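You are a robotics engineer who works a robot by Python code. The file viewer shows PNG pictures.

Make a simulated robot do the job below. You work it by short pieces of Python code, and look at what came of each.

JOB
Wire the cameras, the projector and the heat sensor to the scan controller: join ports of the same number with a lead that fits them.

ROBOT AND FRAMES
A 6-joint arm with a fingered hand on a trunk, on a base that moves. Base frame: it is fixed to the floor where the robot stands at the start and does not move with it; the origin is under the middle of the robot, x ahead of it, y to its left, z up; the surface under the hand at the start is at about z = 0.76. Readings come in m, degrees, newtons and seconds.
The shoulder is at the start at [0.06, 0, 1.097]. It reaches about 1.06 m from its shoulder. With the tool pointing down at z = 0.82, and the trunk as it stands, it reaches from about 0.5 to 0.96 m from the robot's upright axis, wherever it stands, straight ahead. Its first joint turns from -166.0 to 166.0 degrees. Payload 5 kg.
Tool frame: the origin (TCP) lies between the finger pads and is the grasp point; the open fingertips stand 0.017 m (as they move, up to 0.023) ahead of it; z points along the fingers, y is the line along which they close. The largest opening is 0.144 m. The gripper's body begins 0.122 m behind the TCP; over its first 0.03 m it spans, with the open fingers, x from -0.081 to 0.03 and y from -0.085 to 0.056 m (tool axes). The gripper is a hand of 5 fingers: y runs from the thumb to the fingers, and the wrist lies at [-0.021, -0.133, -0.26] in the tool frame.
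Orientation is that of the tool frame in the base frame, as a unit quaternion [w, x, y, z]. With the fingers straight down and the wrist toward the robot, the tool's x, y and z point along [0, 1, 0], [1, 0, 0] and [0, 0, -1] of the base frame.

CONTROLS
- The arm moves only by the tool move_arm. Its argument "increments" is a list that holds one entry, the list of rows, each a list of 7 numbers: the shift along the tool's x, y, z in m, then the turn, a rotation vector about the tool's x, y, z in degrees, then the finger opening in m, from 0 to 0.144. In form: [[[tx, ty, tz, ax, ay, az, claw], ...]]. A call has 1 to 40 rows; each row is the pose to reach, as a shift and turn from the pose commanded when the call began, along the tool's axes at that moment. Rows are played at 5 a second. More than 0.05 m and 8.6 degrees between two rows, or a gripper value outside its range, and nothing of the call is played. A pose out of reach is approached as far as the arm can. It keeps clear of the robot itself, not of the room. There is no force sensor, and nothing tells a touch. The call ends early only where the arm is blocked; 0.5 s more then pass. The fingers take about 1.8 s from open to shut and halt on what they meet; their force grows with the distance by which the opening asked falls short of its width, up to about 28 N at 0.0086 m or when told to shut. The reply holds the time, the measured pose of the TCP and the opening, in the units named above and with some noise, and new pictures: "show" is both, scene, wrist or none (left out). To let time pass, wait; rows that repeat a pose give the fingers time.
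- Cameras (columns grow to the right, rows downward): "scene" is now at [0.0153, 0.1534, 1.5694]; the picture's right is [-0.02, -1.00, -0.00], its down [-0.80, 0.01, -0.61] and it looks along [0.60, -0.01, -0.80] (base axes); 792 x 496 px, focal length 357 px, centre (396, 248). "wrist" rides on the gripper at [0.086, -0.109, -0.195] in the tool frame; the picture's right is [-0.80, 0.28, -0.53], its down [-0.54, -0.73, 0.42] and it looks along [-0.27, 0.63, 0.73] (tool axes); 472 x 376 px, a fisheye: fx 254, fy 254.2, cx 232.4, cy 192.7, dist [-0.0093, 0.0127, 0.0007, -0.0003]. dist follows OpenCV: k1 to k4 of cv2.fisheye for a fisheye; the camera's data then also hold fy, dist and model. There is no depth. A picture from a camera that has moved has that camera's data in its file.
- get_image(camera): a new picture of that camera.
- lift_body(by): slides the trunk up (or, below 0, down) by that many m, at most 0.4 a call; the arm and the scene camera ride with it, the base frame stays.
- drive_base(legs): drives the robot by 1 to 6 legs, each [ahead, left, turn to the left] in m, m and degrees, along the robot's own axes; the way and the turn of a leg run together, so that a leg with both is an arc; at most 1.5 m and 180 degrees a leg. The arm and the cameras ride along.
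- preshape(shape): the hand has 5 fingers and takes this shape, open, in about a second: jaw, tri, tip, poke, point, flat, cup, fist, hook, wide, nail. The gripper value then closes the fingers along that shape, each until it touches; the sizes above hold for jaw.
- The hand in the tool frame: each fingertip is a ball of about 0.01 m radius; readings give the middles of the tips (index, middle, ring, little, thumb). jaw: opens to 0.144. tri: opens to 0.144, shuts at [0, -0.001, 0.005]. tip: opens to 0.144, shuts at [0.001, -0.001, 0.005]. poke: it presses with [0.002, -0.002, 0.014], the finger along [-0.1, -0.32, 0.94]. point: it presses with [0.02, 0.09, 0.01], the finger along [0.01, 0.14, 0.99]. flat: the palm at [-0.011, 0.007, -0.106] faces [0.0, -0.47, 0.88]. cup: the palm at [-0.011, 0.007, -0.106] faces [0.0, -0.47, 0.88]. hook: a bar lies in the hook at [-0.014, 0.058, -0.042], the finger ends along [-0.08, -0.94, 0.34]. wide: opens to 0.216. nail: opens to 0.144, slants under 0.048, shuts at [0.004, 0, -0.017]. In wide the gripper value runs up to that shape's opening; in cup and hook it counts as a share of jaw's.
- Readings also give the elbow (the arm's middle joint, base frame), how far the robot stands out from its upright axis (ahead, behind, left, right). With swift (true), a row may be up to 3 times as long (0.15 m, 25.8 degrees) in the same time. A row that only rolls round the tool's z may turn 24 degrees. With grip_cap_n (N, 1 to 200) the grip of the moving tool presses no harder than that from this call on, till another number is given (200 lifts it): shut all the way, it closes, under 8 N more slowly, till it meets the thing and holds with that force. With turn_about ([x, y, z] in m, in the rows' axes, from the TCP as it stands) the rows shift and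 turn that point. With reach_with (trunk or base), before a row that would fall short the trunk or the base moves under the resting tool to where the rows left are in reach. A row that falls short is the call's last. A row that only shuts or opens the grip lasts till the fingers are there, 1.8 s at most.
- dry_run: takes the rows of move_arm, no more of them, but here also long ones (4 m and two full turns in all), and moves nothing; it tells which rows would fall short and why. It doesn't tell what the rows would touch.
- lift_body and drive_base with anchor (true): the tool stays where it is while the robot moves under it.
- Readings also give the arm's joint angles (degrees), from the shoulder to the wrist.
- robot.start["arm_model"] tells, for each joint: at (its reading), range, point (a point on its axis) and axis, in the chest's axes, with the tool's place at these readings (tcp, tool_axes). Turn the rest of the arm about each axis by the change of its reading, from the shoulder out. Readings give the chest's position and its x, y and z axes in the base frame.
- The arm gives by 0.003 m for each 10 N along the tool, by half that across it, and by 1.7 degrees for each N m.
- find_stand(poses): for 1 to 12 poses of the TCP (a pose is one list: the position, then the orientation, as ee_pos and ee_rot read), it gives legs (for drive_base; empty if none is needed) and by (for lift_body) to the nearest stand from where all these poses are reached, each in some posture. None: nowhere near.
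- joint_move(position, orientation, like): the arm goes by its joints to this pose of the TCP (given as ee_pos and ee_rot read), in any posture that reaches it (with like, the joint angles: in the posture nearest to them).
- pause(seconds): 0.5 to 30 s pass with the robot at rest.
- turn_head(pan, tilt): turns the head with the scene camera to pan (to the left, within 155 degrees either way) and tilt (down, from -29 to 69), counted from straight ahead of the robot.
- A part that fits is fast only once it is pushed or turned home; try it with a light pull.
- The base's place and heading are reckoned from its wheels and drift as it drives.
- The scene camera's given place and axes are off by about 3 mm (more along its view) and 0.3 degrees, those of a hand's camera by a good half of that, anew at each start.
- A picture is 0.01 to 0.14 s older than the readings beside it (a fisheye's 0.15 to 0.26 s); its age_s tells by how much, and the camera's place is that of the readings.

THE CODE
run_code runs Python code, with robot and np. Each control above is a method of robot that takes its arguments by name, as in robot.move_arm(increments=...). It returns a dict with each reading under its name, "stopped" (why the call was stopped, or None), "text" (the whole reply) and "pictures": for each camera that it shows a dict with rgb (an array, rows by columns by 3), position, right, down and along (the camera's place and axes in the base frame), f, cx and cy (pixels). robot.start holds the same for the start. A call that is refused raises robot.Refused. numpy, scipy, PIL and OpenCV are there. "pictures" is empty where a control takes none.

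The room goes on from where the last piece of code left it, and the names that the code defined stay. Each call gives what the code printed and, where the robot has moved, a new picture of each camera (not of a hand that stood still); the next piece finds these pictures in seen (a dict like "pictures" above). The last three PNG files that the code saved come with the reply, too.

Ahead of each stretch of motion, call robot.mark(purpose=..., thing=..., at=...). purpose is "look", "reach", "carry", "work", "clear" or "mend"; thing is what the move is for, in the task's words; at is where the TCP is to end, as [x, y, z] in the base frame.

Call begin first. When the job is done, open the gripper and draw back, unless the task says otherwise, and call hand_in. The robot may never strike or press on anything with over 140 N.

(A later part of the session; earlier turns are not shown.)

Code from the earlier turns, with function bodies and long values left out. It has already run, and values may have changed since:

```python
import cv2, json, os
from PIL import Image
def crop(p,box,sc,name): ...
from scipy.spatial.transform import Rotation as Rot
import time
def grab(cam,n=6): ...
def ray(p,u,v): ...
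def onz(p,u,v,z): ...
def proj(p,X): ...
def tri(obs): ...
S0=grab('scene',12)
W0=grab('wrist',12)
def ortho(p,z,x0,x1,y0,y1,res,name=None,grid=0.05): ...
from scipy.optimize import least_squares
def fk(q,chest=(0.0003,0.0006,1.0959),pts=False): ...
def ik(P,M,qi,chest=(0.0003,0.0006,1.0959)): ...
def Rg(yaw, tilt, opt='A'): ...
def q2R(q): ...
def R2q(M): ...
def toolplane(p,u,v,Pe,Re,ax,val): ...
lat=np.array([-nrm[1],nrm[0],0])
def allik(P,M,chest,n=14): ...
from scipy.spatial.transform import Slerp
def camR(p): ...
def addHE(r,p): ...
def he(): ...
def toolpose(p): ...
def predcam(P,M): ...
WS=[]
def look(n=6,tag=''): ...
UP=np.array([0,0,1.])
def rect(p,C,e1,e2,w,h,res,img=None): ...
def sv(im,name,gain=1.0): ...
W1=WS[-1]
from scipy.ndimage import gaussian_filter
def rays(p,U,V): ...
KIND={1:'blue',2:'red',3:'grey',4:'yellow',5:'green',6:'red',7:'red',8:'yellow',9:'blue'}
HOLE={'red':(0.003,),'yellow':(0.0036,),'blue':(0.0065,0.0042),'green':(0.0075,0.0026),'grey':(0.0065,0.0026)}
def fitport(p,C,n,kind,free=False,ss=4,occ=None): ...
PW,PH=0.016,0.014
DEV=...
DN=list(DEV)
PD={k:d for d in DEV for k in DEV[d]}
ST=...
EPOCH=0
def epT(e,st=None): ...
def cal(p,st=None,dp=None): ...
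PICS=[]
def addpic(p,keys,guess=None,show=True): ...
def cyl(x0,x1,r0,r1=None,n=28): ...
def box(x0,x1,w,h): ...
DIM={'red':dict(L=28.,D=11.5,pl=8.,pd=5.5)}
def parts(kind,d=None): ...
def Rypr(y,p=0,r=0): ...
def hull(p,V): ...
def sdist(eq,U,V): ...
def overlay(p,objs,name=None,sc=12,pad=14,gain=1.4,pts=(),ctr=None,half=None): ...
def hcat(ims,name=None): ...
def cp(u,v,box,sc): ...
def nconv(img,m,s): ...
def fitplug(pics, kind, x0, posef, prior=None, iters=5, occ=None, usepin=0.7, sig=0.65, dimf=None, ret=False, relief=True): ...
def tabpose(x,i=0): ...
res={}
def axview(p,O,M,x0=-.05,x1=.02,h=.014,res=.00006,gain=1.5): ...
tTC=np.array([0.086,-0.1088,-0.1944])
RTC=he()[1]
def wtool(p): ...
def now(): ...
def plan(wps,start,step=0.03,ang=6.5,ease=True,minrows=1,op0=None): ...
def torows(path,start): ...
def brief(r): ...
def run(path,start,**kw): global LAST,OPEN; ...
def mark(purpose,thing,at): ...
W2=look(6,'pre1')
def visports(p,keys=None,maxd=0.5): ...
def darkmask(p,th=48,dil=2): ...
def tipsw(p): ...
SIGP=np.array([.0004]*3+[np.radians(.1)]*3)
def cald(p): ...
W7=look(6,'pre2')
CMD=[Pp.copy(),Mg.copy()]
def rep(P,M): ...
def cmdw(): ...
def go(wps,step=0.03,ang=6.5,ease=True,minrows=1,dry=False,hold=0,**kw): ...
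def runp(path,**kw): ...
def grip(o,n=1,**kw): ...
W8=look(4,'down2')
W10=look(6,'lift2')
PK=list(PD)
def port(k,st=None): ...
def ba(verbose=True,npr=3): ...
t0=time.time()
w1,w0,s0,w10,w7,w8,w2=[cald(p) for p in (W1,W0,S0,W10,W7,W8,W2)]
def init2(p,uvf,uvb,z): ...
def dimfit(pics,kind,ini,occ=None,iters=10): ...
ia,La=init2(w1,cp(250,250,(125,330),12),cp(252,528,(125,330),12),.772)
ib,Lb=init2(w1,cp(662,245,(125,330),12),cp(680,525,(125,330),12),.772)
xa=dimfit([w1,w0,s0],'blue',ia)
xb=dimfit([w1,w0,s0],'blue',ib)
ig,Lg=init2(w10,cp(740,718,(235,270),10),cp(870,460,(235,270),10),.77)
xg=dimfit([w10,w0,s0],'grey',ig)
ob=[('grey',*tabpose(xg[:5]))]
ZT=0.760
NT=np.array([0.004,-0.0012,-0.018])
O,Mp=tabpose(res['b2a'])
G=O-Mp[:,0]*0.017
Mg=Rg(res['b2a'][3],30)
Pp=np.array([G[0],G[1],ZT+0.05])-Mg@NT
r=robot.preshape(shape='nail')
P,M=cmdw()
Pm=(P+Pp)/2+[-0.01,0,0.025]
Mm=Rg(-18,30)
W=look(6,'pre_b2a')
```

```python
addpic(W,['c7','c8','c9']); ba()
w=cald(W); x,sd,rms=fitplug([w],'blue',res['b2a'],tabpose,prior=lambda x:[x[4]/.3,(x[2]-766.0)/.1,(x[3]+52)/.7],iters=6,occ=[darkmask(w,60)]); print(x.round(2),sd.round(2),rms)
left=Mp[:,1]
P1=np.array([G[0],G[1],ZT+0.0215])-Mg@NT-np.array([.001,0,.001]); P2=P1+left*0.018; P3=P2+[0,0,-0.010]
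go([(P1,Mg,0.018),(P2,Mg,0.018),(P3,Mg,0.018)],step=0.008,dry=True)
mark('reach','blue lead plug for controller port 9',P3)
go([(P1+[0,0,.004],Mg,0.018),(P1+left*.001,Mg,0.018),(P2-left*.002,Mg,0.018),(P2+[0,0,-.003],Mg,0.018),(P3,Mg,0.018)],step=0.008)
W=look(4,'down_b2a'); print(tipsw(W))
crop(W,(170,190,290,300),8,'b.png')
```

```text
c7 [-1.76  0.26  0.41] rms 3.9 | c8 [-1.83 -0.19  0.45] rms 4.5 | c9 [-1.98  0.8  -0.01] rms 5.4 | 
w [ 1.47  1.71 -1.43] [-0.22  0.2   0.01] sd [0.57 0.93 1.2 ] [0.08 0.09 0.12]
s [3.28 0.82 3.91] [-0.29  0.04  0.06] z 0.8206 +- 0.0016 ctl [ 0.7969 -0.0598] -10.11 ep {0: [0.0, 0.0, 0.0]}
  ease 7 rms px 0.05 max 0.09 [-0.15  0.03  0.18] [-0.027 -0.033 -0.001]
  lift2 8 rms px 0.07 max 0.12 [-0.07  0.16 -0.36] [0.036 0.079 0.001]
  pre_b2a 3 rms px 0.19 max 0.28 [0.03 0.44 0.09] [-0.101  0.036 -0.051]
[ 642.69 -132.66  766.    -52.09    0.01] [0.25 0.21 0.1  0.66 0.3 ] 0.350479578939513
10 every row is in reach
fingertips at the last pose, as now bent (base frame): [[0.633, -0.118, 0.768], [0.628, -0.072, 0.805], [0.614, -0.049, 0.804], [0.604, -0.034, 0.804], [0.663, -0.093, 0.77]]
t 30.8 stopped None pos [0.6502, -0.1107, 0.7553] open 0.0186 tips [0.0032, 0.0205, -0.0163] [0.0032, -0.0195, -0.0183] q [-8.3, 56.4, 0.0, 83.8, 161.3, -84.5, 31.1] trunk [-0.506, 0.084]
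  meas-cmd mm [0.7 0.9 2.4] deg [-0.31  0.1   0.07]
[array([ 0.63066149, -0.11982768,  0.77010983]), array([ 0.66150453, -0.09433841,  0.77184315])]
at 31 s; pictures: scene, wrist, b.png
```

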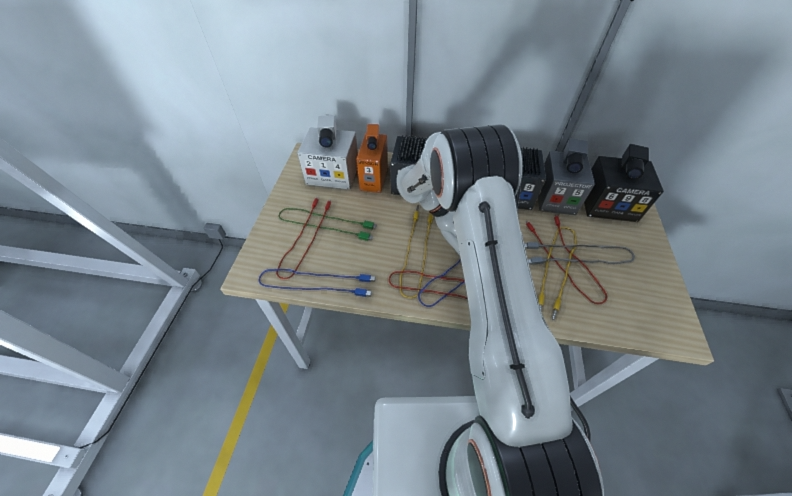

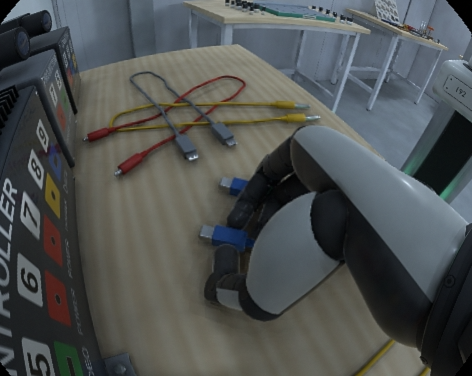

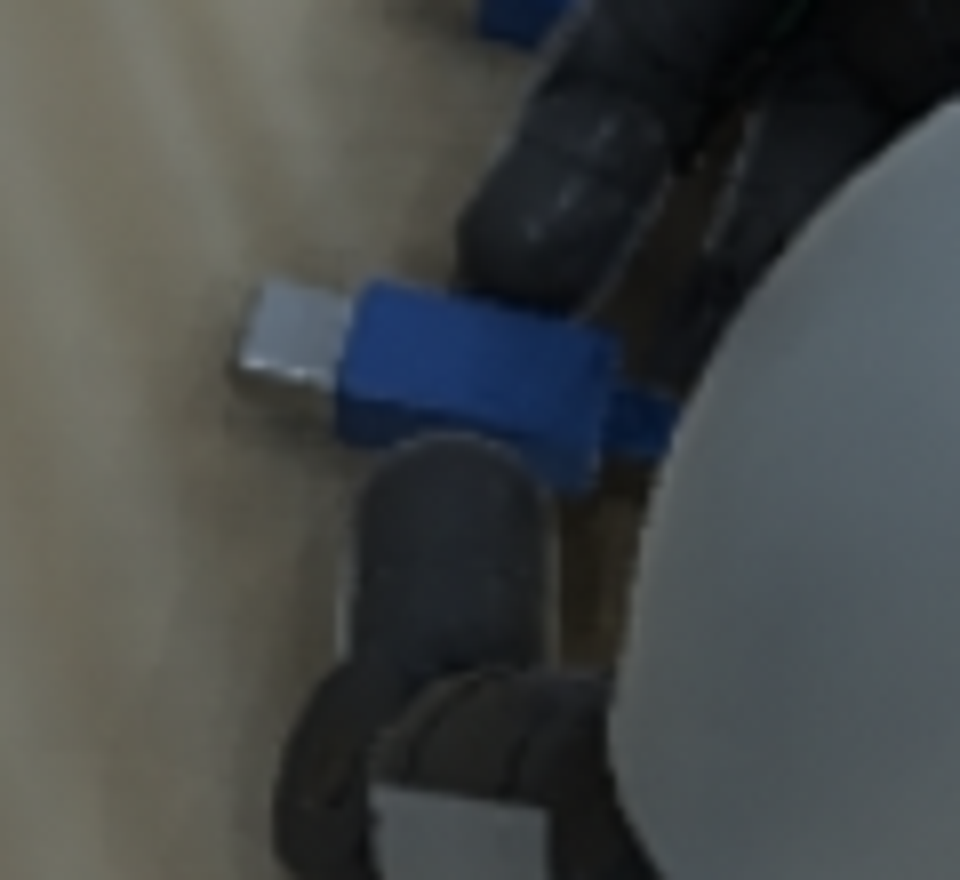

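```python
grip(0.0,1,grip_cap_n=5)
Wa=look(4,'shut_b2a'); crop(Wa,(170,190,290,300),8,'a.png')
P,M=cmdw()
mark('carry','blue lead plug for controller port 9',P+[0,0,0.03])
go([(P+[0,0,0.03],M,0.0)],step=0.009)
Wb=look(6,'lift_b2a'); crop(Wb,(170,190,290,300),8,'b.png')
```

```text
t 31.5 stopped None pos [0.65, -0.1108, 0.755] open 0.0134 tips [0.0035, 0.0163, -0.0166] [0.0048, -0.0182, -0.0182] q [-8.3, 56.3, 0.0, 83.9, 161.2, -84.4, 31.1] trunk [-0.506, 0.084]
  meas-cmd mm [0.5 0.8 2.1] deg [-0.1   0.03  0.17]
t 33.2 stopped None pos [0.6497, -0.1102, 0.7829] open 0.0131 tips [0.0054, 0.0164, -0.0169] [0.0048, -0.0182, -0.0182] q [-8.4, 53.0, 0.0, 85.2, 162.4, -86.3, 30.4] trunk [-0.506, 0.084]
  meas-cmd mm [ 0.2  1.4 -0. ] deg [-0.18  0.19  0.23]
at 33 s; pictures: scene, wrist, a.png, b.png
```

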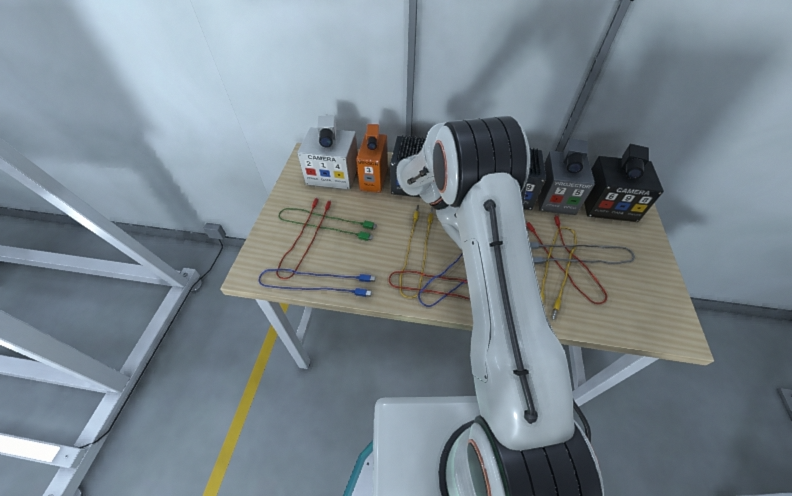

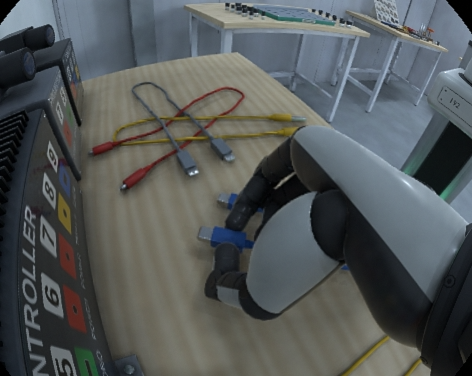

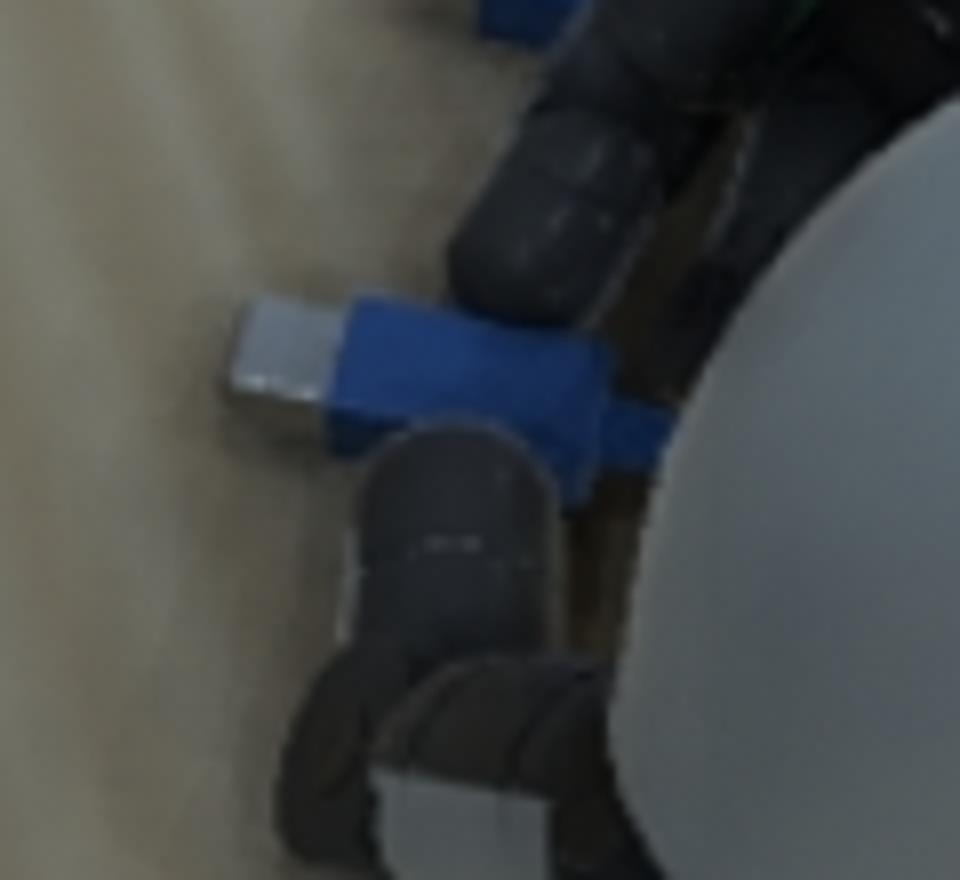

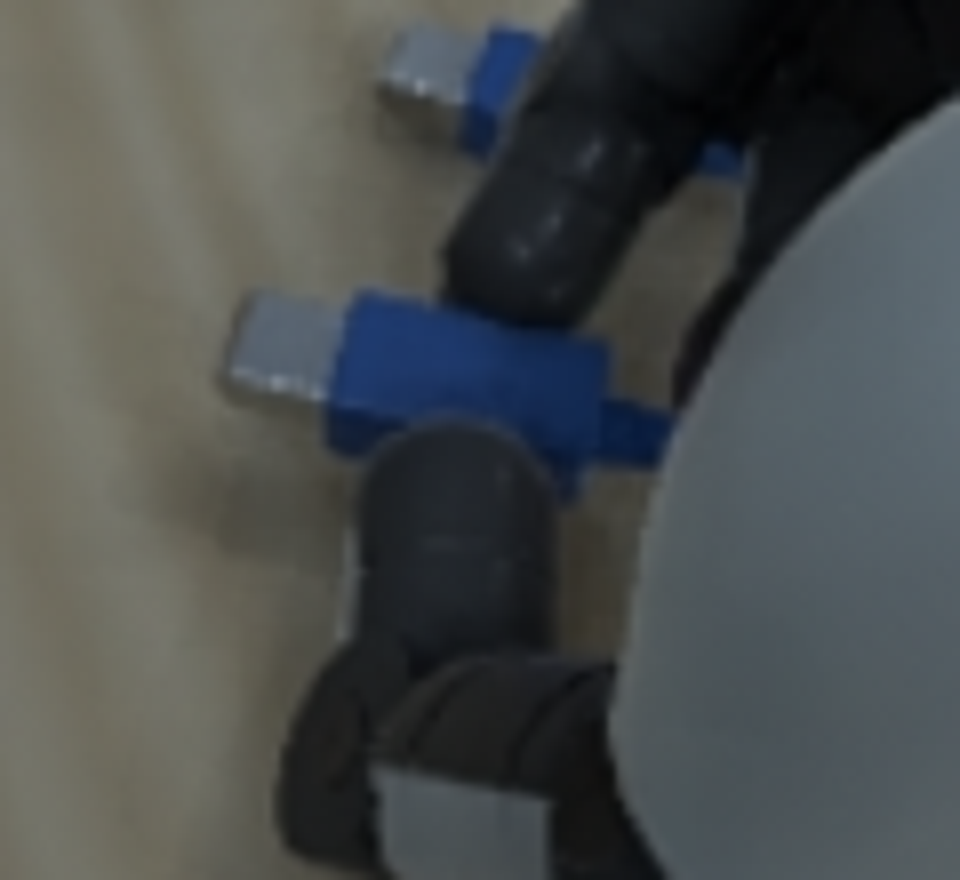

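```python
def hand(pc):
    Re=camR(pc)@RTC.T; return pc['position']-Re@tTC,Re
TILT=30
def B0(tilt=None): return Rg(0,TILT if tilt is None else tilt).T   # plug axes in the tool frame (nominal)
def inhand(x,pc):
    P,M=hand(pc); B=M@B0(); return P+M@NT+B@(np.array(x[:3])*1e-3),B@Rypr(x[3],x[4],x[5])
def thumbmask(p,rad=14.5):
    P,M=toolpose(p); c=proj(p,P+M@p['tips'][4]); m=np.zeros(p['rgb'].shape[:2],np.uint8)
    c=c+THO
    cv2.line(m,tuple(np.round(c).astype(int).tolist()),(int(c[0]-2),int(c[1]+40)),1,int(2*rad))
    cv2.fillPoly(m,[np.array([[247,300],[246,270],[250,248],[258,226],[275,206],[300,190],[340,190],[340,300]])],1)
    return m>0
THO=np.array([0.,0.])
Wdown=W
for p in (Wdown,Wa,Wb): addpic(p,['c7','c8'],show=True)
ba(npr=4)
for p in (Wdown,Wa):
    w=cald(p); ini,_=init2(w,cp(345,345,(170,190),8),cp(608,385,(170,190),8),.772)
    x,sd,rms=fitplug([w],'blue',[ini[0],ini[1],766,ini[2],0],tabpose,prior=lambda x:[x[4]/.2,(x[2]-766.0)/.05],iters=7,occ=[thumbmask(p)])
    O,Mp=tabpose(x); P,M=hand(w); B=M@B0(); xin=np.r_[B.T@(O-P-M@NT)*1e3,Rot.from_matrix(B.T@Mp).as_euler('ZYX',degrees=True)*[1,-1,1]]
    print(p['tag'],x.round(2),'in hand',xin.round(2),round(rms,2))
xin0=xin.copy(); wa,wb=cald(Wa),cald(Wb)
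xs=[]
for w,p in ((wa,Wa),(wb,Wb)):
    x,sd,rms=fitplug([w],'blue',xin0,lambda x,i:inhand(x,w),prior=lambda x:[(x[2]-xin0[2])/3,(x[4]-xin0[4])/5,(x[5]-xin0[5])/5],iters=7,occ=[thumbmask(p)]); print('free',x.round(2),sd.round(2),round(rms,2)); xs.append(x)
def showfit(w,p,kind,x,name=None,sc=14,pts=()):
    q=dict(w); rgb=w['rgb'].copy(); m=thumbmask(p); e=m^(cv2.erode(m.astype(np.uint8),np.ones((3,3)))>0); rgb[e]=(rgb[e]*.6+np.array([60,0,60])*.4).astype(np.uint8); q['rgb']=rgb
    return overlay(q,[(kind,*inhand(x,w))],name,sc=sc,pad=6,gain=1.7,pts=pts)
hcat([showfit(wa,Wa,'blue',xs[0],sc=12),showfit(wb,Wb,'blue',xs[1],sc=12)],'a.png');
```

```text
c7 [-0.46 -0.88  0.47] rms 3.8 | c8 [-0.51 -1.04  0.43] rms 5.2 | 
c7 [ 0.02 -0.5   0.59] rms 4.1 | c8 [ 0.13 -0.76  0.4 ] rms 5.6 | 
c7 [1.4  2.95 0.49] rms 4.0 | c8 [1.99 2.76 0.4 ] rms 5.0 | 
w [ 1.88  1.7  -1.12] [-0.19  0.15 -0.01] sd [0.46 0.9  1.11] [0.07 0.09 0.11]
s [3.68 0.81 4.23] [-0.31  0.05  0.04] z 0.8204 +- 0.0015 ctl [ 0.7967 -0.0602] -10.06 ep {0: [0.0, 0.0, 0.0]}
  pre_b2a 3 rms px 0.19 max 0.26 [-0.17  0.22  0.14] [-0.149  0.028 -0.047]
  down_b2a 2 rms px 0.03 max 0.05 [-0.15 -0.1  -0.32] [ 0.037 -0.081  0.031]
  shut_b2a 2 rms px 0.06 max 0.09 [ 0.02 -0.18 -0.32] [ 0.084 -0.069  0.042]
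  lift_b2a 2 rms px 0.04 max 0.07 [0.46 0.04 0.3 ] [ 0.027  0.106 -0.045]
down_b2a [ 657.83 -120.52  765.99  -47.44    0.01] in hand [20.14 -2.74 -5.95  4.51 -0.13 -0.13] 0.46
shut_b2a [ 659.54 -119.39  765.99  -47.44    0.03] in hand [20.43 -0.45 -5.74  4.51 -0.07 -0.16] 0.44
free [20.82 -2.37 -9.06  3.76 -1.97 -0.68] [0.11 0.43 0.73 0.45 0.76 1.87] 0.44
free [21.36 -2.68 -8.74  4.39  1.15 -0.46] [0.11 0.33 0.57 0.48 0.82 1.74] 0.49
at 33 s; pictures: a.png
```

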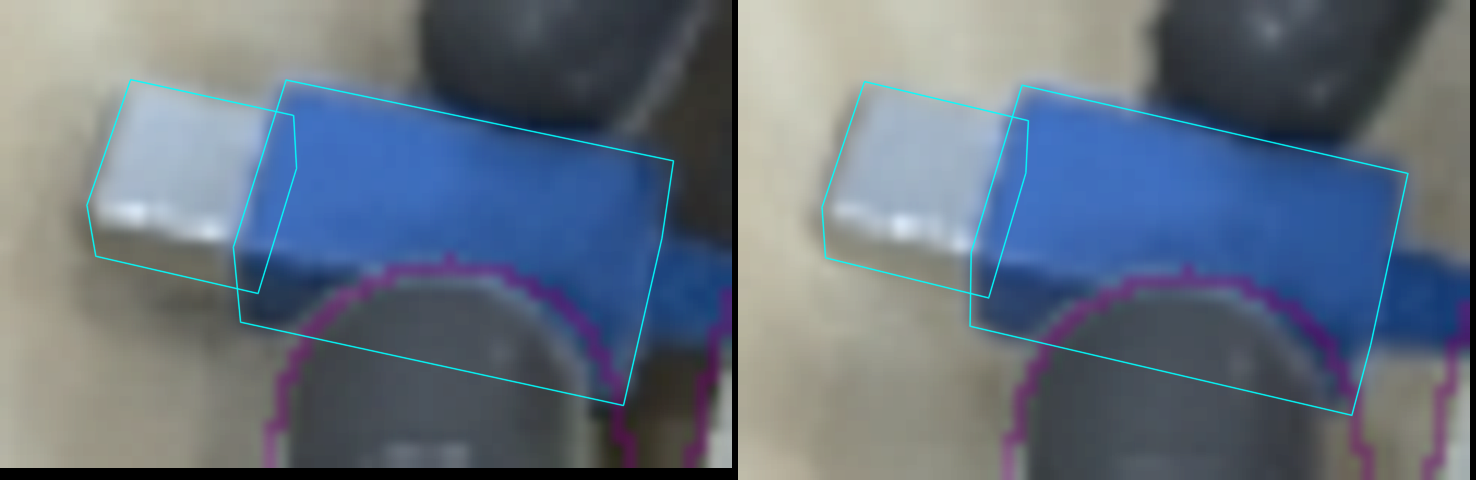

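```python
def inhand(x,pc=None,PM=None):
    P,M=hand(pc) if PM is None else PM; B=M@B0(); Mp=B@Rypr(x[3],x[4],x[5])
    return P+M@NT+B@(np.array([0,x[1],x[2]])*1e-3)+Mp[:,0]*x[0]*1e-3,Mp
def toin(O,Mp,pc):
    P,M=hand(pc); B=M@B0(); o=B.T@(O-P-M@NT)*1e3; Q=B.T@Mp; s=o[0]/Q[0,0]; c=o-Q[:,0]*s
    return np.r_[s,c[1],c[2],Rot.from_matrix(Q).as_euler('ZYX',degrees=True)*[1,-1,1]]
def toolfor(x,O,Mp):
    o,m=inhand(x,PM=(np.zeros(3),np.eye(3))); M=Mp@m.T; return O-M@o,M
def plugat(k,kind,gap,dl=0,dz=0,roll=0,pitch=0):
    # plug pose with the pin tip 'gap' in front of the plate
    C,n=port(k); l=np.array([-n[1],n[0],0]); Mp=Rypr(np.degrees(np.arctan2(n[1],n[0])),pitch,roll)
    return C-n*gap+l*dl+UP*dz-Mp[:,0]*DIM[kind]['pl']*1e-3,Mp
xin0=toin(O,Mp,wa); print(xin0)
def fitin(p,kind,x0,sp=(.35,.35,1.5,4,1.5),iters=6,xi=None,extra=None):
    w=cald(p); m=thumbmask(p)
    if extra is not None: m=m|extra
    x,sd,rms=fitplug([w],kind,x0 if xi is None else xi,lambda x,i:inhand(x,w),prior=lambda x:(x[1:]-x0[1:])/np.array(sp)*2.5,iters=iters,occ=[m])
    print('in hand',x.round(2),'rms',round(rms,2)); return x
xin=fitin(Wb,'blue',xin0)
Pt,Mt=toolfor(xin,*plugat('c9','blue',0.012)); n=port('c9')[1]
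P,M=cmdw()
wps=[(P*0.45+Pt*0.55-n*0.025+[0,0,0.018],Slerp([0,1],Rot.from_matrix([M,Mt]))(0.65).as_matrix(),0.0),(Pt-n*0.02,Mt,0.0),(Pt,Mt,0.0)]
go(wps,dry=True)
mark('carry','blue lead plug to controller port 9',Pt)
go(wps,step=0.022,ang=5,grip_cap_n=20)
W=look(8,'pre_c9'); print(visports(W)); crop(W,(130,170,290,300),7,'b.png')
```

```text
[20.49534595 -2.05811425 -5.71250903  4.50987926 -0.06751681 -0.16328283]
in hand [20.78 -2.2  -5.73  4.22  1.36 -0.54] rms 0.48
9 every row is in reach
fingertips at the last pose, as now bent (base frame): [[0.719, -0.248, 0.824], [0.682, -0.217, 0.869], [0.658, -0.208, 0.868], [0.641, -0.201, 0.867], [0.726, -0.214, 0.826]]
t 35.9 stopped None pos [0.7261, -0.2337, 0.8087] open 0.0102 tips [0.0046, 0.0149, -0.0155] [0.0041, -0.0165, -0.0186] q [7.2, 44.3, 0.0, 96.4, 121.3, -49.2, -2.5] trunk [-0.506, 0.084]
  meas-cmd mm [ 0.3 -0.   0.4] deg [ 0.19  0.03 -0.26]
['c7', 'c8', 'c9', 'd7', 'd5']
at 36 s; pictures: scene, wrist, b.png
```

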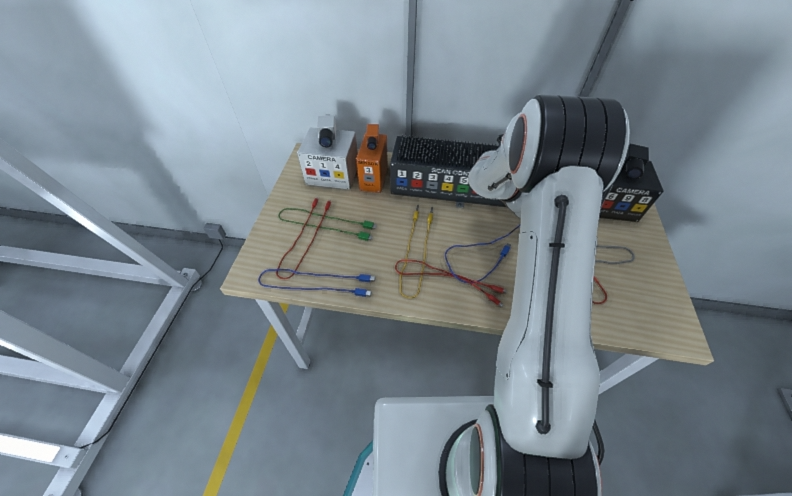

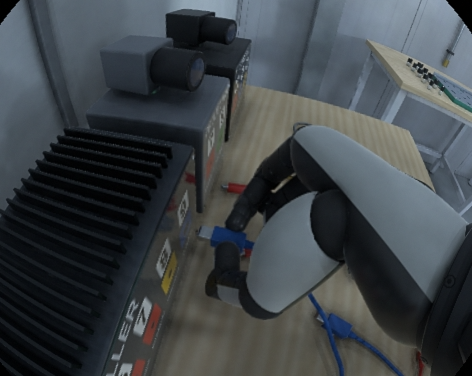

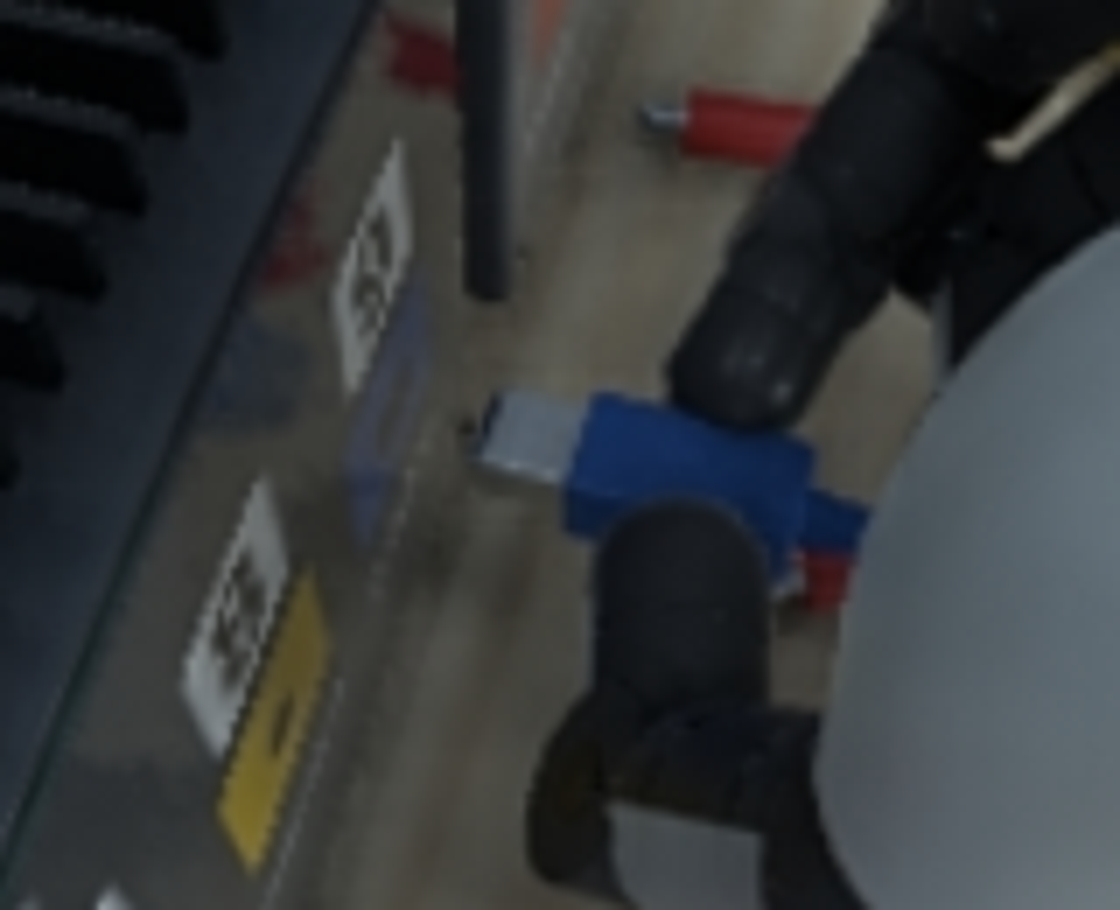

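```python
addpic(W,['c7','c8','c9']); ba()
xin=fitin(W,'blue',xin0)
def relport(p,k,kind,x):
    w=cald(p); O,Mp=inhand(x,w); C,n=port(k); l=np.array([-n[1],n[0],0]); T=O+Mp[:,0]*DIM[kind]['pl']*1e-3-C
    e=Rot.from_matrix(Rypr(np.degrees(np.arctan2(n[1],n[0]))).T@Mp).as_euler('ZYX',degrees=True)*[1,-1,1]
    print('tip: ahead %.2f left %.2f up %.2f  ypr'%(T@n*1e3,T@l*1e3,T[2]*1e3),e.round(2)); return O,Mp
O,Mp=relport(W,'c9','blue',xin)
def showport(p,k,kind,x,name='a.png',sc=14):
    w=cald(p); C,n=port(k); l=np.array([-n[1],n[0],0]); O,Mp=inhand(x,w)
    cs=[C+a*l*PW+b*UP*PH for a,b in((1,1),(1,-1),(-1,-1),(-1,1))]
    im=showfit(w,p,kind,x,sc=sc,pts=cs+[C]); u0,v0,s=overlay.o
    h=HOLE[kind]; hp=[C+h[0]*(np.cos(t)*l+np.sin(t)*UP) for t in np.linspace(0,6.28,20)] if len(h)==1 else [C+a*l*h[0]+b*UP*h[1] for a,b in((1,1),(1,-1),(-1,-1),(-1,1))]
    cv2.polylines(im,[(((proj(w,np.array(hp))-[u0,v0]+.5)*s-.5)*16).astype(np.int32)],True,(0,255,0),1,cv2.LINE_AA,4)
    Image.fromarray(im).save(name)
showport(W,'c9','blue',xin)
w=cald(W); C,n=port('c8'); sv(rect(w,C,-lat,-UP,0.08,0.05,0.00015)[0],'b.png',1.7)
```

```text
c7 [0.21 0.12 0.4 ] rms 5.6 | c8 [ 0.81 -0.2   0.44] rms 9.2 | c9 [-0.02  0.17  0.56] rms 5.7 | 
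w [ 1.85  1.64 -1.05] [-0.19  0.14 -0.04] sd [0.44 0.88 1.09] [0.07 0.08 0.11]
s [3.7  0.78 4.48] [-0.31  0.05  0.02] z 0.8204 +- 0.0014 ctl [ 0.7966 -0.0601] -10.03 ep {0: [0.0, 0.0, 0.0]}
  shut_b2a 2 rms px 0.06 max 0.09 [ 0.01 -0.16 -0.33] [ 0.081 -0.071  0.037]
  lift_b2a 2 rms px 0.04 max 0.07 [0.46 0.06 0.3 ] [ 0.023  0.105 -0.05 ]
  pre_c9 3 rms px 0.31 max 0.70 [ 0.02 -0.09  0.31] [-0.02  -0.004 -0.005]
in hand [20.69 -2.06 -5.88  2.6   0.86 -0.41] rms 0.52
tip: ahead -13.22 left 0.45 up -1.44  ypr [-2.   -0.66  0.44]
at 36 s; pictures: a.png, b.png
```

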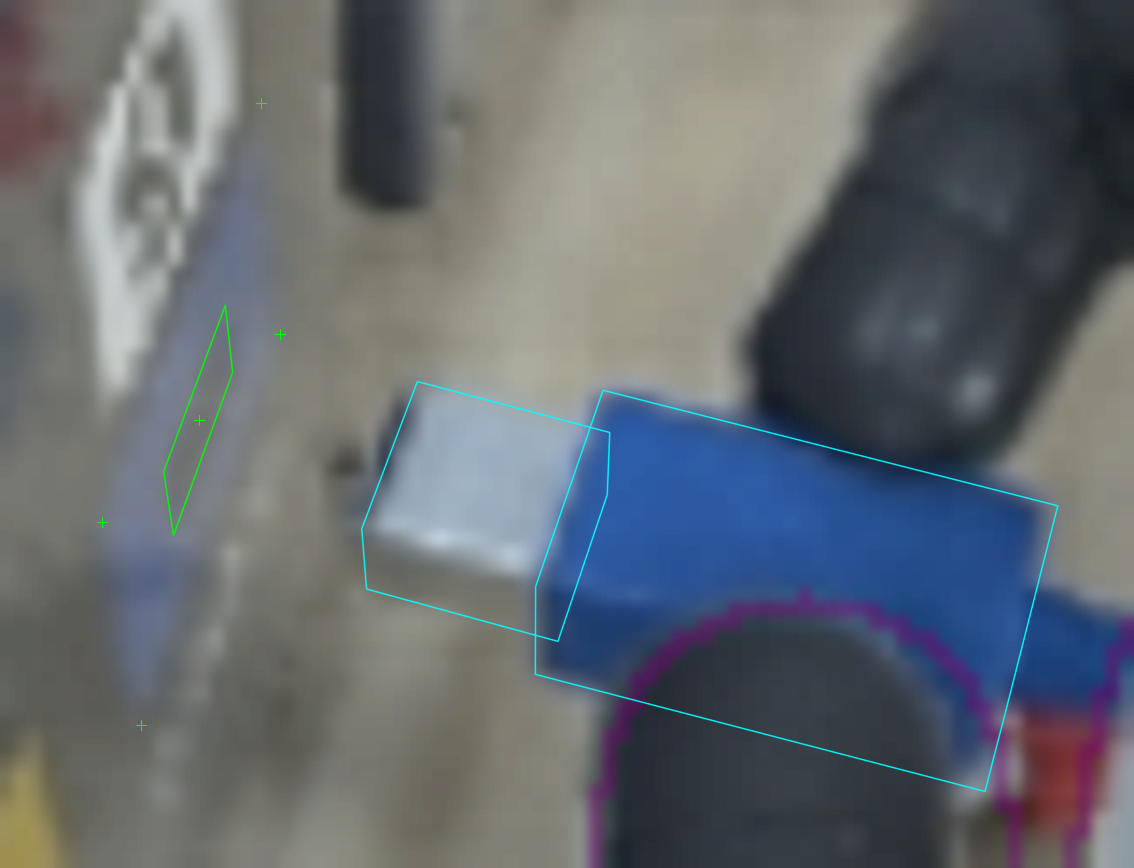

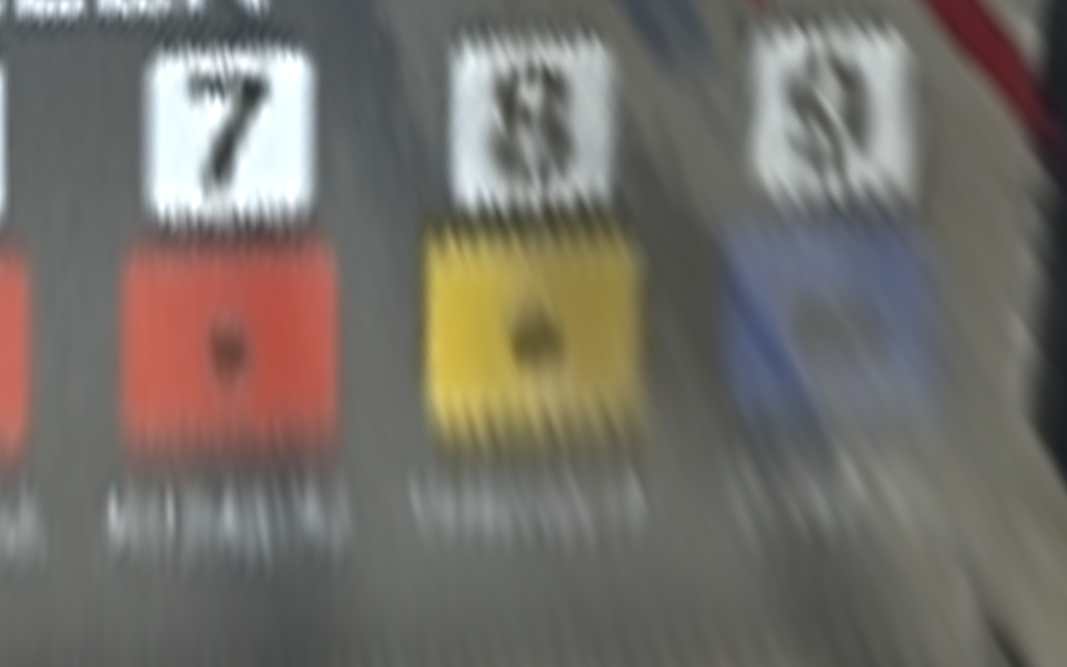

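```python
LW,LZ0,LZ1=0.012,0.018,0.042
def fitport2(p,C,n,kind,free=False,ss=3,occ=None,dims=None):
    l=np.array([-n[1],n[0],0])
    cor=proj(p,np.array([C+a*l+b*UP for a in(-.023,.023) for b in(-.02,.047)]))
    H,Wd=p['rgb'].shape[:2]
    u0,v0=np.maximum(np.floor(cor.min(0)).astype(int)-3,0);u1,v1=np.minimum(np.ceil(cor.max(0)).astype(int)+4,[Wd,H])
    if u1-u0<8 or v1-v0<8: return None
    U,V=np.meshgrid(u0-.5+(np.arange((u1-u0)*ss)+.5)/ss,v0-.5+(np.arange((v1-v0)*ss)+.5)/ss)
    D=rays(p,U,V); X=p['position']+D*(((C-p['position'])@n)/np.maximum(D@n,1e-3))[...,None]-C
    A=X@l;B=X[...,2]
    ga=np.hypot(*np.gradient(A))+1e-9;gb=np.hypot(*np.gradient(B))+1e-9
    dn=lambda M:M.reshape(v1-v0,ss,u1-u0,ss).mean((1,3))
    img=p['rgb'][v0:v1,u0:u1].astype(float)@CW2.T
    st=lambda d,g:np.clip(.5+d/g/1.5,0,1)
    def masks(x):
        a=A-x[0]*1e-3;b=B-x[1]*1e-3
        lw,z0,z1=(LW+x[3]*1e-3,LZ0+x[4]*1e-3,LZ1+x[5]*1e-3) if free else (LW,LZ0,LZ1)
        pl=st(PW-abs(a),ga)*st(PH-abs(b),gb); h=HOLE[kind]
        if len(h)==1:
            rr=np.hypot(a,b); ho=st(h[0]-rr,np.hypot(*np.gradient(rr))+1e-6)
        else: ho=st(h[0]-abs(a),ga)*st(h[1]-abs(b),gb)
        lab=st(lw-abs(a),ga)*st(b-z0,gb)*st(z1-b,gb)
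        return [dn(gaussian_filter(m,.6*ss)) for m in(pl,ho,lab)]
    Ad,Bd=dn(A),dn(B); pa,pb=dn(ga)*ss,dn(gb)*ss
    x=np.array([0,0,0]+([0,0,0] if free else []),float)
    Uc,Vc=dn(U),dn(V)
    for it in range(3):
        a=Ad-x[0]*1e-3;b=Bd-x[1]*1e-3
        w=(abs(a)<.0215)&(b>-.0185)&(b<.0455)&~((abs(a)<.0075+pa)&(b>LZ0+.002-pb*.5)&(b<LZ1-.002+pb*.5))
        if p.get('model')=='fisheye': w&=np.hypot(Uc-232,Vc-192)<268
        if occ is not None: w&=~occ[v0:v1,u0:u1]
        if w.sum()<40: return None
        an,bn=a[w]/.02,b[w]/.02
        sm=[np.ones(w.sum()),an,bn,an*an,an*bn,bn*bn,an**3,an*an*bn,an*bn*bn,bn**3]
        def f(x):
            pl,ho,lab=[m[w] for m in masks(x)]
            M=np.stack([s*(1-lab) for s in sm]+[pl,pl*an,pl*bn,ho,lab,lab*an],1)
            c=np.linalg.lstsq(M,img[w],rcond=None)[0]
            return np.r_[(M@c-img[w]).ravel()/5,x[2]]
        r=least_squares(f,x,loss='soft_l1',max_nfev=8,diff_step=None); x=r.x
    Cn=C+x[0]*1e-3*l+x[1]*1e-3*UP
    return dict(uv=proj(p,Cn),x=x,rms=5*np.sqrt(np.mean(r.fun**2)))
CW2=np.array([[.577,.577,.577],[.707,-.707,0],[.408,.408,-.816]])*np.array([.7,1,1])[:,None]
for p in (W2,W8):
    w=cald(p)
    for k in ['c7','c8','c9','d7','d5']:
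        o=fitport2(w,*port(k),KIND[int(k[1])],free=True); print(k,o['x'].round(2),o['rms'].round(1))
```

```text
c7 [ 0.01 -0.19 -0.    0.14  2.11  2.06] 5.2
c8 [-0.13 -0.16 -0.    0.15  2.07  2.09] 4.1
c9 [-0.02 -0.16  0.   -0.02  2.22  2.14] 3.4
d7 [ 0.   -0.13 -0.    0.17  2.09  2.09] 3.0
d5 [-0.07 -0.16 -0.   -0.02  2.06  2.23] 3.5
c7 [-0.18 -0.24  0.    0.18  2.07  2.09] 4.9
c8 [-0.41 -0.24 -0.    0.15  2.    2.11] 4.4
c9 [-0.33 -0.26  0.   -0.01  2.25  2.24] 3.3
d7 [-0.09 -0.28  0.    0.07  2.05  2.04] 3.0
d5 [ 0.1  -0.34 -0.   -0.11  2.08  2.08] 3.3
at 36 s; pictures: none, as the robot has not moved
```

```python
LW,LZ0,LZ1=0.01205,0.0201,0.0441
def addpic(p,keys,guess=None,show=True,occ=None):
    p.setdefault('ep',EPOCH); pc=cal(p,dp=p.get('dp')); obs={}
    for k in keys:
        C,n=port(k)
        if guess and k in guess:
            d=ray(pc,*guess[k]); C=pc['position']+d*((C-pc['position'])@n)/(d@n)
        o=fitport2(pc,C,n,KIND[int(k[1])],occ=occ)
        if o is None: continue
        obs[k]=o['uv']
        if show: print(k,o['x'][:2].round(2),'rms',o['rms'].round(1),end=' | ')
    p['obs']=obs
    if not any(p is q for q in PICS): PICS.append(p)
    if show: print()
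t0=time.time()
for p in PICS: addpic(p,list(p['obs']),show=p is W or p is Wa)
ba(npr=15); print(time.time()-t0)
DIM['blue']['L']=29.4
xin=fitin(W,'blue',xin0); O,Mp=relport(W,'c9','blue',xin)
```

```text
c7 [ 0.02 -0.54] rms 4.6 | c8 [ 0.2  -0.56] rms 4.2 | 
c7 [-0.18 -0.69] rms 4.0 | c8 [ 0.12 -0.3 ] rms 3.8 | c9 [0.29 0.06] rms 3.3 | 
w [ 1.79  1.12 -1.21] [-0.23  0.16 -0.03] sd [0.44 0.87 1.09] [0.07 0.08 0.11]
s [3.55 0.68 5.14] [-0.31  0.07  0.01] z 0.8205 +- 0.0014 ctl [ 0.7965 -0.0604] -10.01 ep {0: [0.0, 0.0, 0.0]}
  s0 18 rms px 0.04 max 0.11 [0.06 0.01 0.08] [-0.024  0.006  0.001]
  start 15 rms px 0.05 max 0.13 [ 0.04  0.01 -0.16] [ 0.061 -0.036 -0.114]
  v1 9 rms px 0.01 max 0.03 [ 0.09  0.08 -0.07] [-0.064  0.052  0.059]
  pre1 7 rms px 0.05 max 0.10 [ 1.18 -0.15  0.8 ] [-0.169  0.043  0.049]
  down1 7 rms px 0.02 max 0.03 [-0.14 -0.47 -0.05] [ 0.066 -0.115  0.005]
  shut1 7 rms px 0.03 max 0.05 [-0.45 -0.02  0.51] [-0.003 -0.045  0.006]
  pre2 7 rms px 0.04 max 0.07 [ 0.67  0.38 -1.45] [-0.043  0.102 -0.096]
  shut15 7 rms px 0.03 max 0.05 [-0.51  0.01  0.48] [-0.007 -0.053  0.006]
  ease 7 rms px 0.03 max 0.06 [-0.45  0.29  0.38] [-0.024  0.014 -0.007]
  lift2 8 rms px 0.05 max 0.10 [-0.15  0.31 -0.25] [ 0.025  0.08  -0.023]
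  pre_b2a 3 rms px 0.03 max 0.04 [-0.12  0.26  0.01] [-0.102  0.008 -0.031]
  down_b2a 2 rms px 0.09 max 0.13 [-0.04 -0.1  -0.57] [ 0.075 -0.103  0.05 ]
  shut_b2a 2 rms px 0.09 max 0.15 [ 0.03 -0.23 -0.49] [ 0.108 -0.081  0.07 ]
  lift_b2a 2 rms px 0.07 max 0.10 [ 0.19 -0.11  0.61] [ 0.002  0.135 -0.021]
  pre_c9 3 rms px 0.09 max 0.17 [ 0.16 -0.17 -0.21] [-0.001  0.041  0.028]
39.511170864105225
in hand [20.57 -2.   -5.81  2.03  0.21 -0.32] rms 0.5
tip: ahead -13.53 left 0.30 up -1.00  ypr [-2.64 -1.35  0.52]
at 36 s; pictures: none, as the robot has not moved
```

```python
def aimcmd(Ocur,Mcur,Ot,Mt_,base=None):
    P,M=base or cmdw(); dR=Mt_@Mcur.T; return Ot+dR@(P-Ocur),dR@M
k='c9';kind='blue'
REF=(O,Mp,cmdw())
def at(gap,**kw): return aimcmd(REF[0],REF[1],*plugat(k,kind,gap,**kw),base=REF[2])
mark('work','blue lead plug into controller port 9',at(-0.012)[0])
runp([(*at(g),0.0) for g in (.010,.006,.003,.001,-.001,-.003,-.005)])
W=look(6,'in_c9'); addpic(W,['c7','c8'])
def resect(p):
    ks=list(p['obs']); PP=np.array([port(k)[0] for k in ks]); uv=np.array([p['obs'][k] for k in ks])
    r=least_squares(lambda d:np.r_[d/SIGP,(proj(cal(p,dp=d),PP)-uv).ravel()/.08],np.zeros(6),x_scale=1e-3); p['dp']=r.x
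    print('resect',(r.x[:3]*1e3).round(2),np.degrees(r.x[3:]).round(2),'px',(r.fun[6:]*.08).round(2))
resect(W); x2=fitin(W,'blue',xin); relport(W,'c9','blue',x2); showport(W,'c9','blue',x2)
```

```text
t 38.0 stopped None pos [0.7439, -0.2375, 0.8085] open 0.011 tips [0.0046, 0.0149, -0.0155] [0.0041, -0.0165, -0.0186] q [7.8, 45.4, 0.0, 95.4, 116.4, -47.0, -1.8] trunk [-0.506, 0.084]
  meas-cmd mm [-0.1  1.  -0.2] deg [-0.08 -0.08  0.07]
c7 [0.87 1.71] rms 4.1 | c8 [1.55 1.78] rms 4.0 | 
resect [ 0.41 -0.46 -0.2 ] [ 0.09  0.08 -0.01] px [-0.02  0.06  0.03 -0.07]
in hand [20.36 -2.05 -5.78  2.17  1.87 -0.48] rms 0.47
tip: ahead 2.29 left 0.59 up 0.93  ypr [ 0.42  1.64 -0.36]
at 38 s; pictures: scene, wrist, a.png
```

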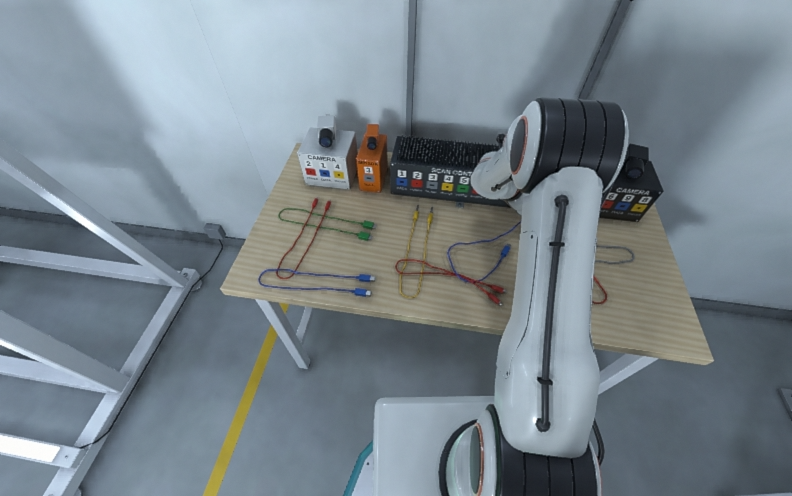

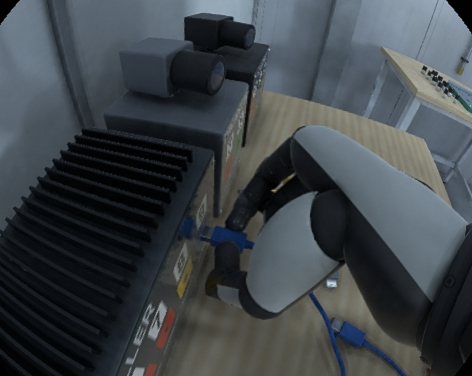

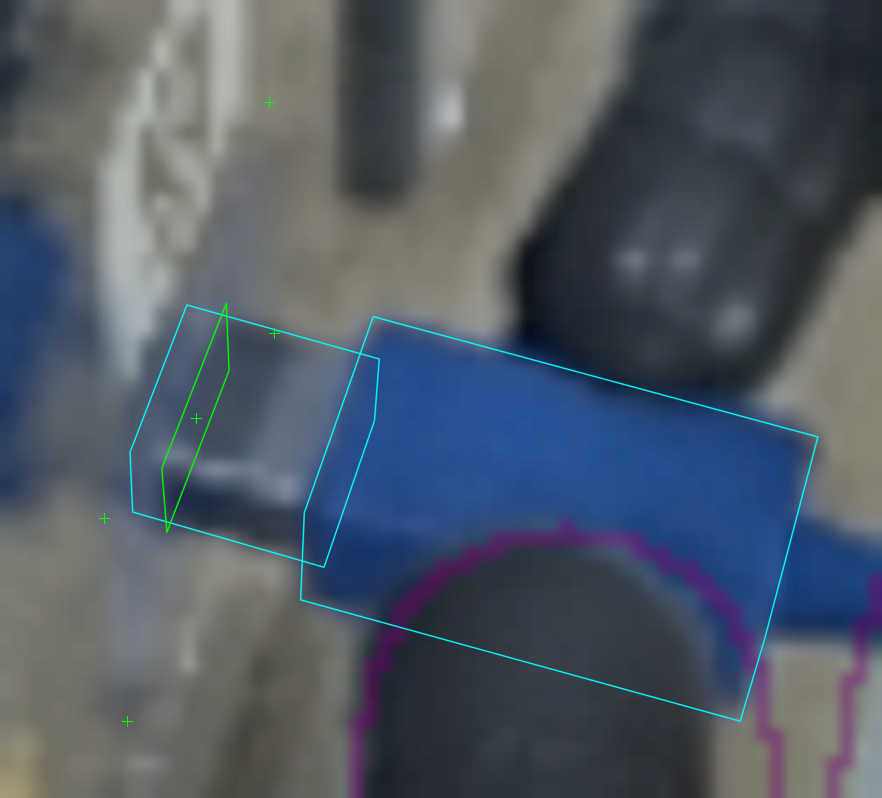

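```python
Wp=WS[-2]
for p in (Wp,W):
    P,M=toolpose(p); Ph,Mh=hand(cald(p)); print(p['tag'],P.round(4),(P@n).round(4),Ph.round(4),(Ph@n).round(4),Rot.from_matrix(Mh@B0()).as_euler('ZYX',degrees=True).round(2))
print(REF[2][0],REF[2][0]@n,CMD[0],CMD[0]@n,Rot.from_matrix(REF[2][1]@B0()).as_euler('ZYX',degrees=True).round(2),Rot.from_matrix(CMD[1]@B0()).as_euler('ZYX',degrees=True).round(2))
Wn=look(6,'in_c9b'); print(toolpose(Wn)[0],np.abs(Wn['rgb'].astype(int)-W['rgb']).mean())
hcat([np.array(Image.fromarray(np.clip(p['rgb'][205:275,175:265]*1.8,0,255).astype(np.uint8)).resize((720,560),Image.BICUBIC)) for p in (Wp,Wn)],'a.png');
```

```text
pre_c9 [ 0.7276 -0.2343  0.808 ] 0.7573 [ 0.7248 -0.232   0.8083] 0.7541 [-14.69   1.59   0.78]
in_c9 [ 0.7439 -0.2377  0.8081] 0.7739 [ 0.7405 -0.236   0.8086] 0.7703 [-11.76   0.24   0.11]
[ 0.72578775 -0.2336586   0.80834451] 0.7553901121288081 [ 0.74402774 -0.23850448  0.80874499] 0.774195309018519 [-14.27   1.39   0.44] [-11.63   0.03  -0.04]
[ 0.74387987 -0.23768084  0.80805755] 0.49768601995432143
at 38 s; pictures: a.png
```

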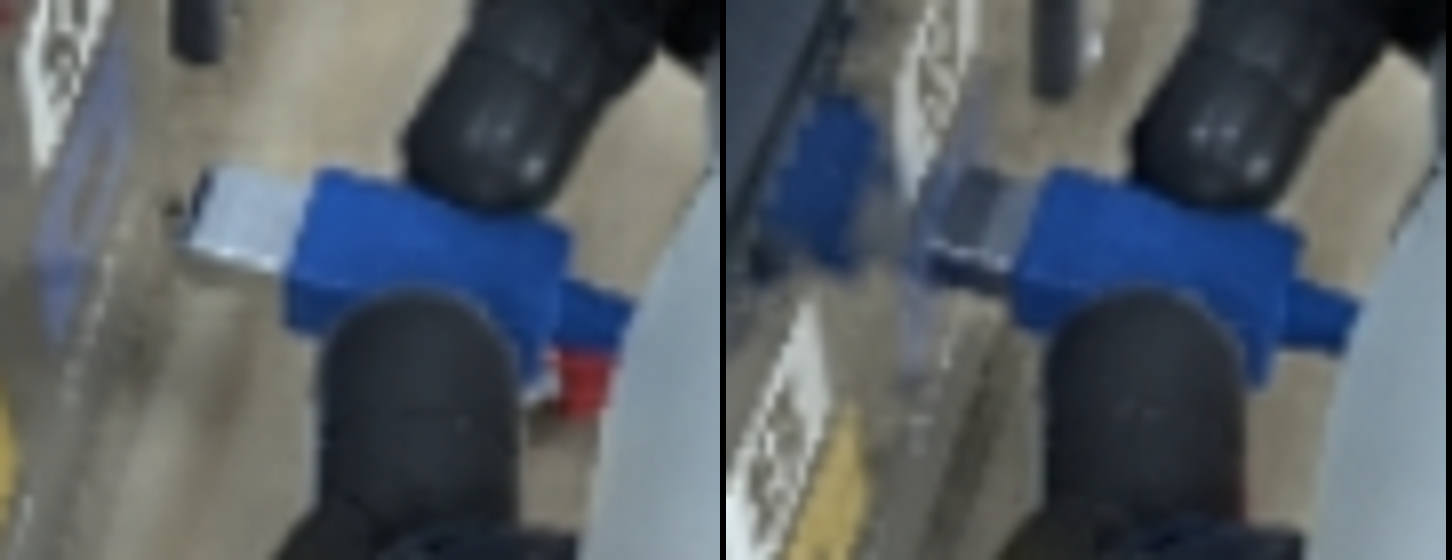

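```python
def strip(ps,name='a.png',box=(175,205,265,275),sc=8,g=1.8):
    return hcat([np.array(Image.fromarray(np.clip(p['rgb'][box[1]:box[3],box[0]:box[2]]*g,0,255).astype(np.uint8)).resize(((box[2]-box[0])*sc,(box[3]-box[1])*sc),Image.BICUBIC)) for p in ps],name)
def camerr(p):
    P,M=toolpose(p); d=P-CMD[0]; Re,_=epT(EPOCH); n_=Re.T@port('c5')[1]; l_=np.cross(UP,n_)
    print('cam-cmd: ahead %.1f left %.1f up %.1f'%(d@n_*1e3,d@l_*1e3,d[2]*1e3),'rot',np.degrees(Rot.from_matrix(M@CMD[1].T).as_rotvec()).round(2))
runp([(*at(g),0.0) for g in (-.007,-.009,-.011)])
Wp=W; W=look(6,'in2_c9'); camerr(W); strip([Wp,W]);
```

```text
t 39.1 stopped None pos [0.7481, -0.2394, 0.8077] open 0.0106 tips [0.0051, 0.0166, -0.015] [0.0035, -0.0159, -0.0178] q [7.9, 46.0, 0.0, 94.4, 116.9, -47.0, -2.5] trunk [-0.506, 0.084]
  meas-cmd mm [-1.8  0.1 -1. ] deg [-0.08 -0.08  0.07]
cam-cmd: ahead -2.6 left -1.7 up -0.2 rot [-0.04  0.03  0.06]
at 39 s; pictures: scene, wrist, a.png
```

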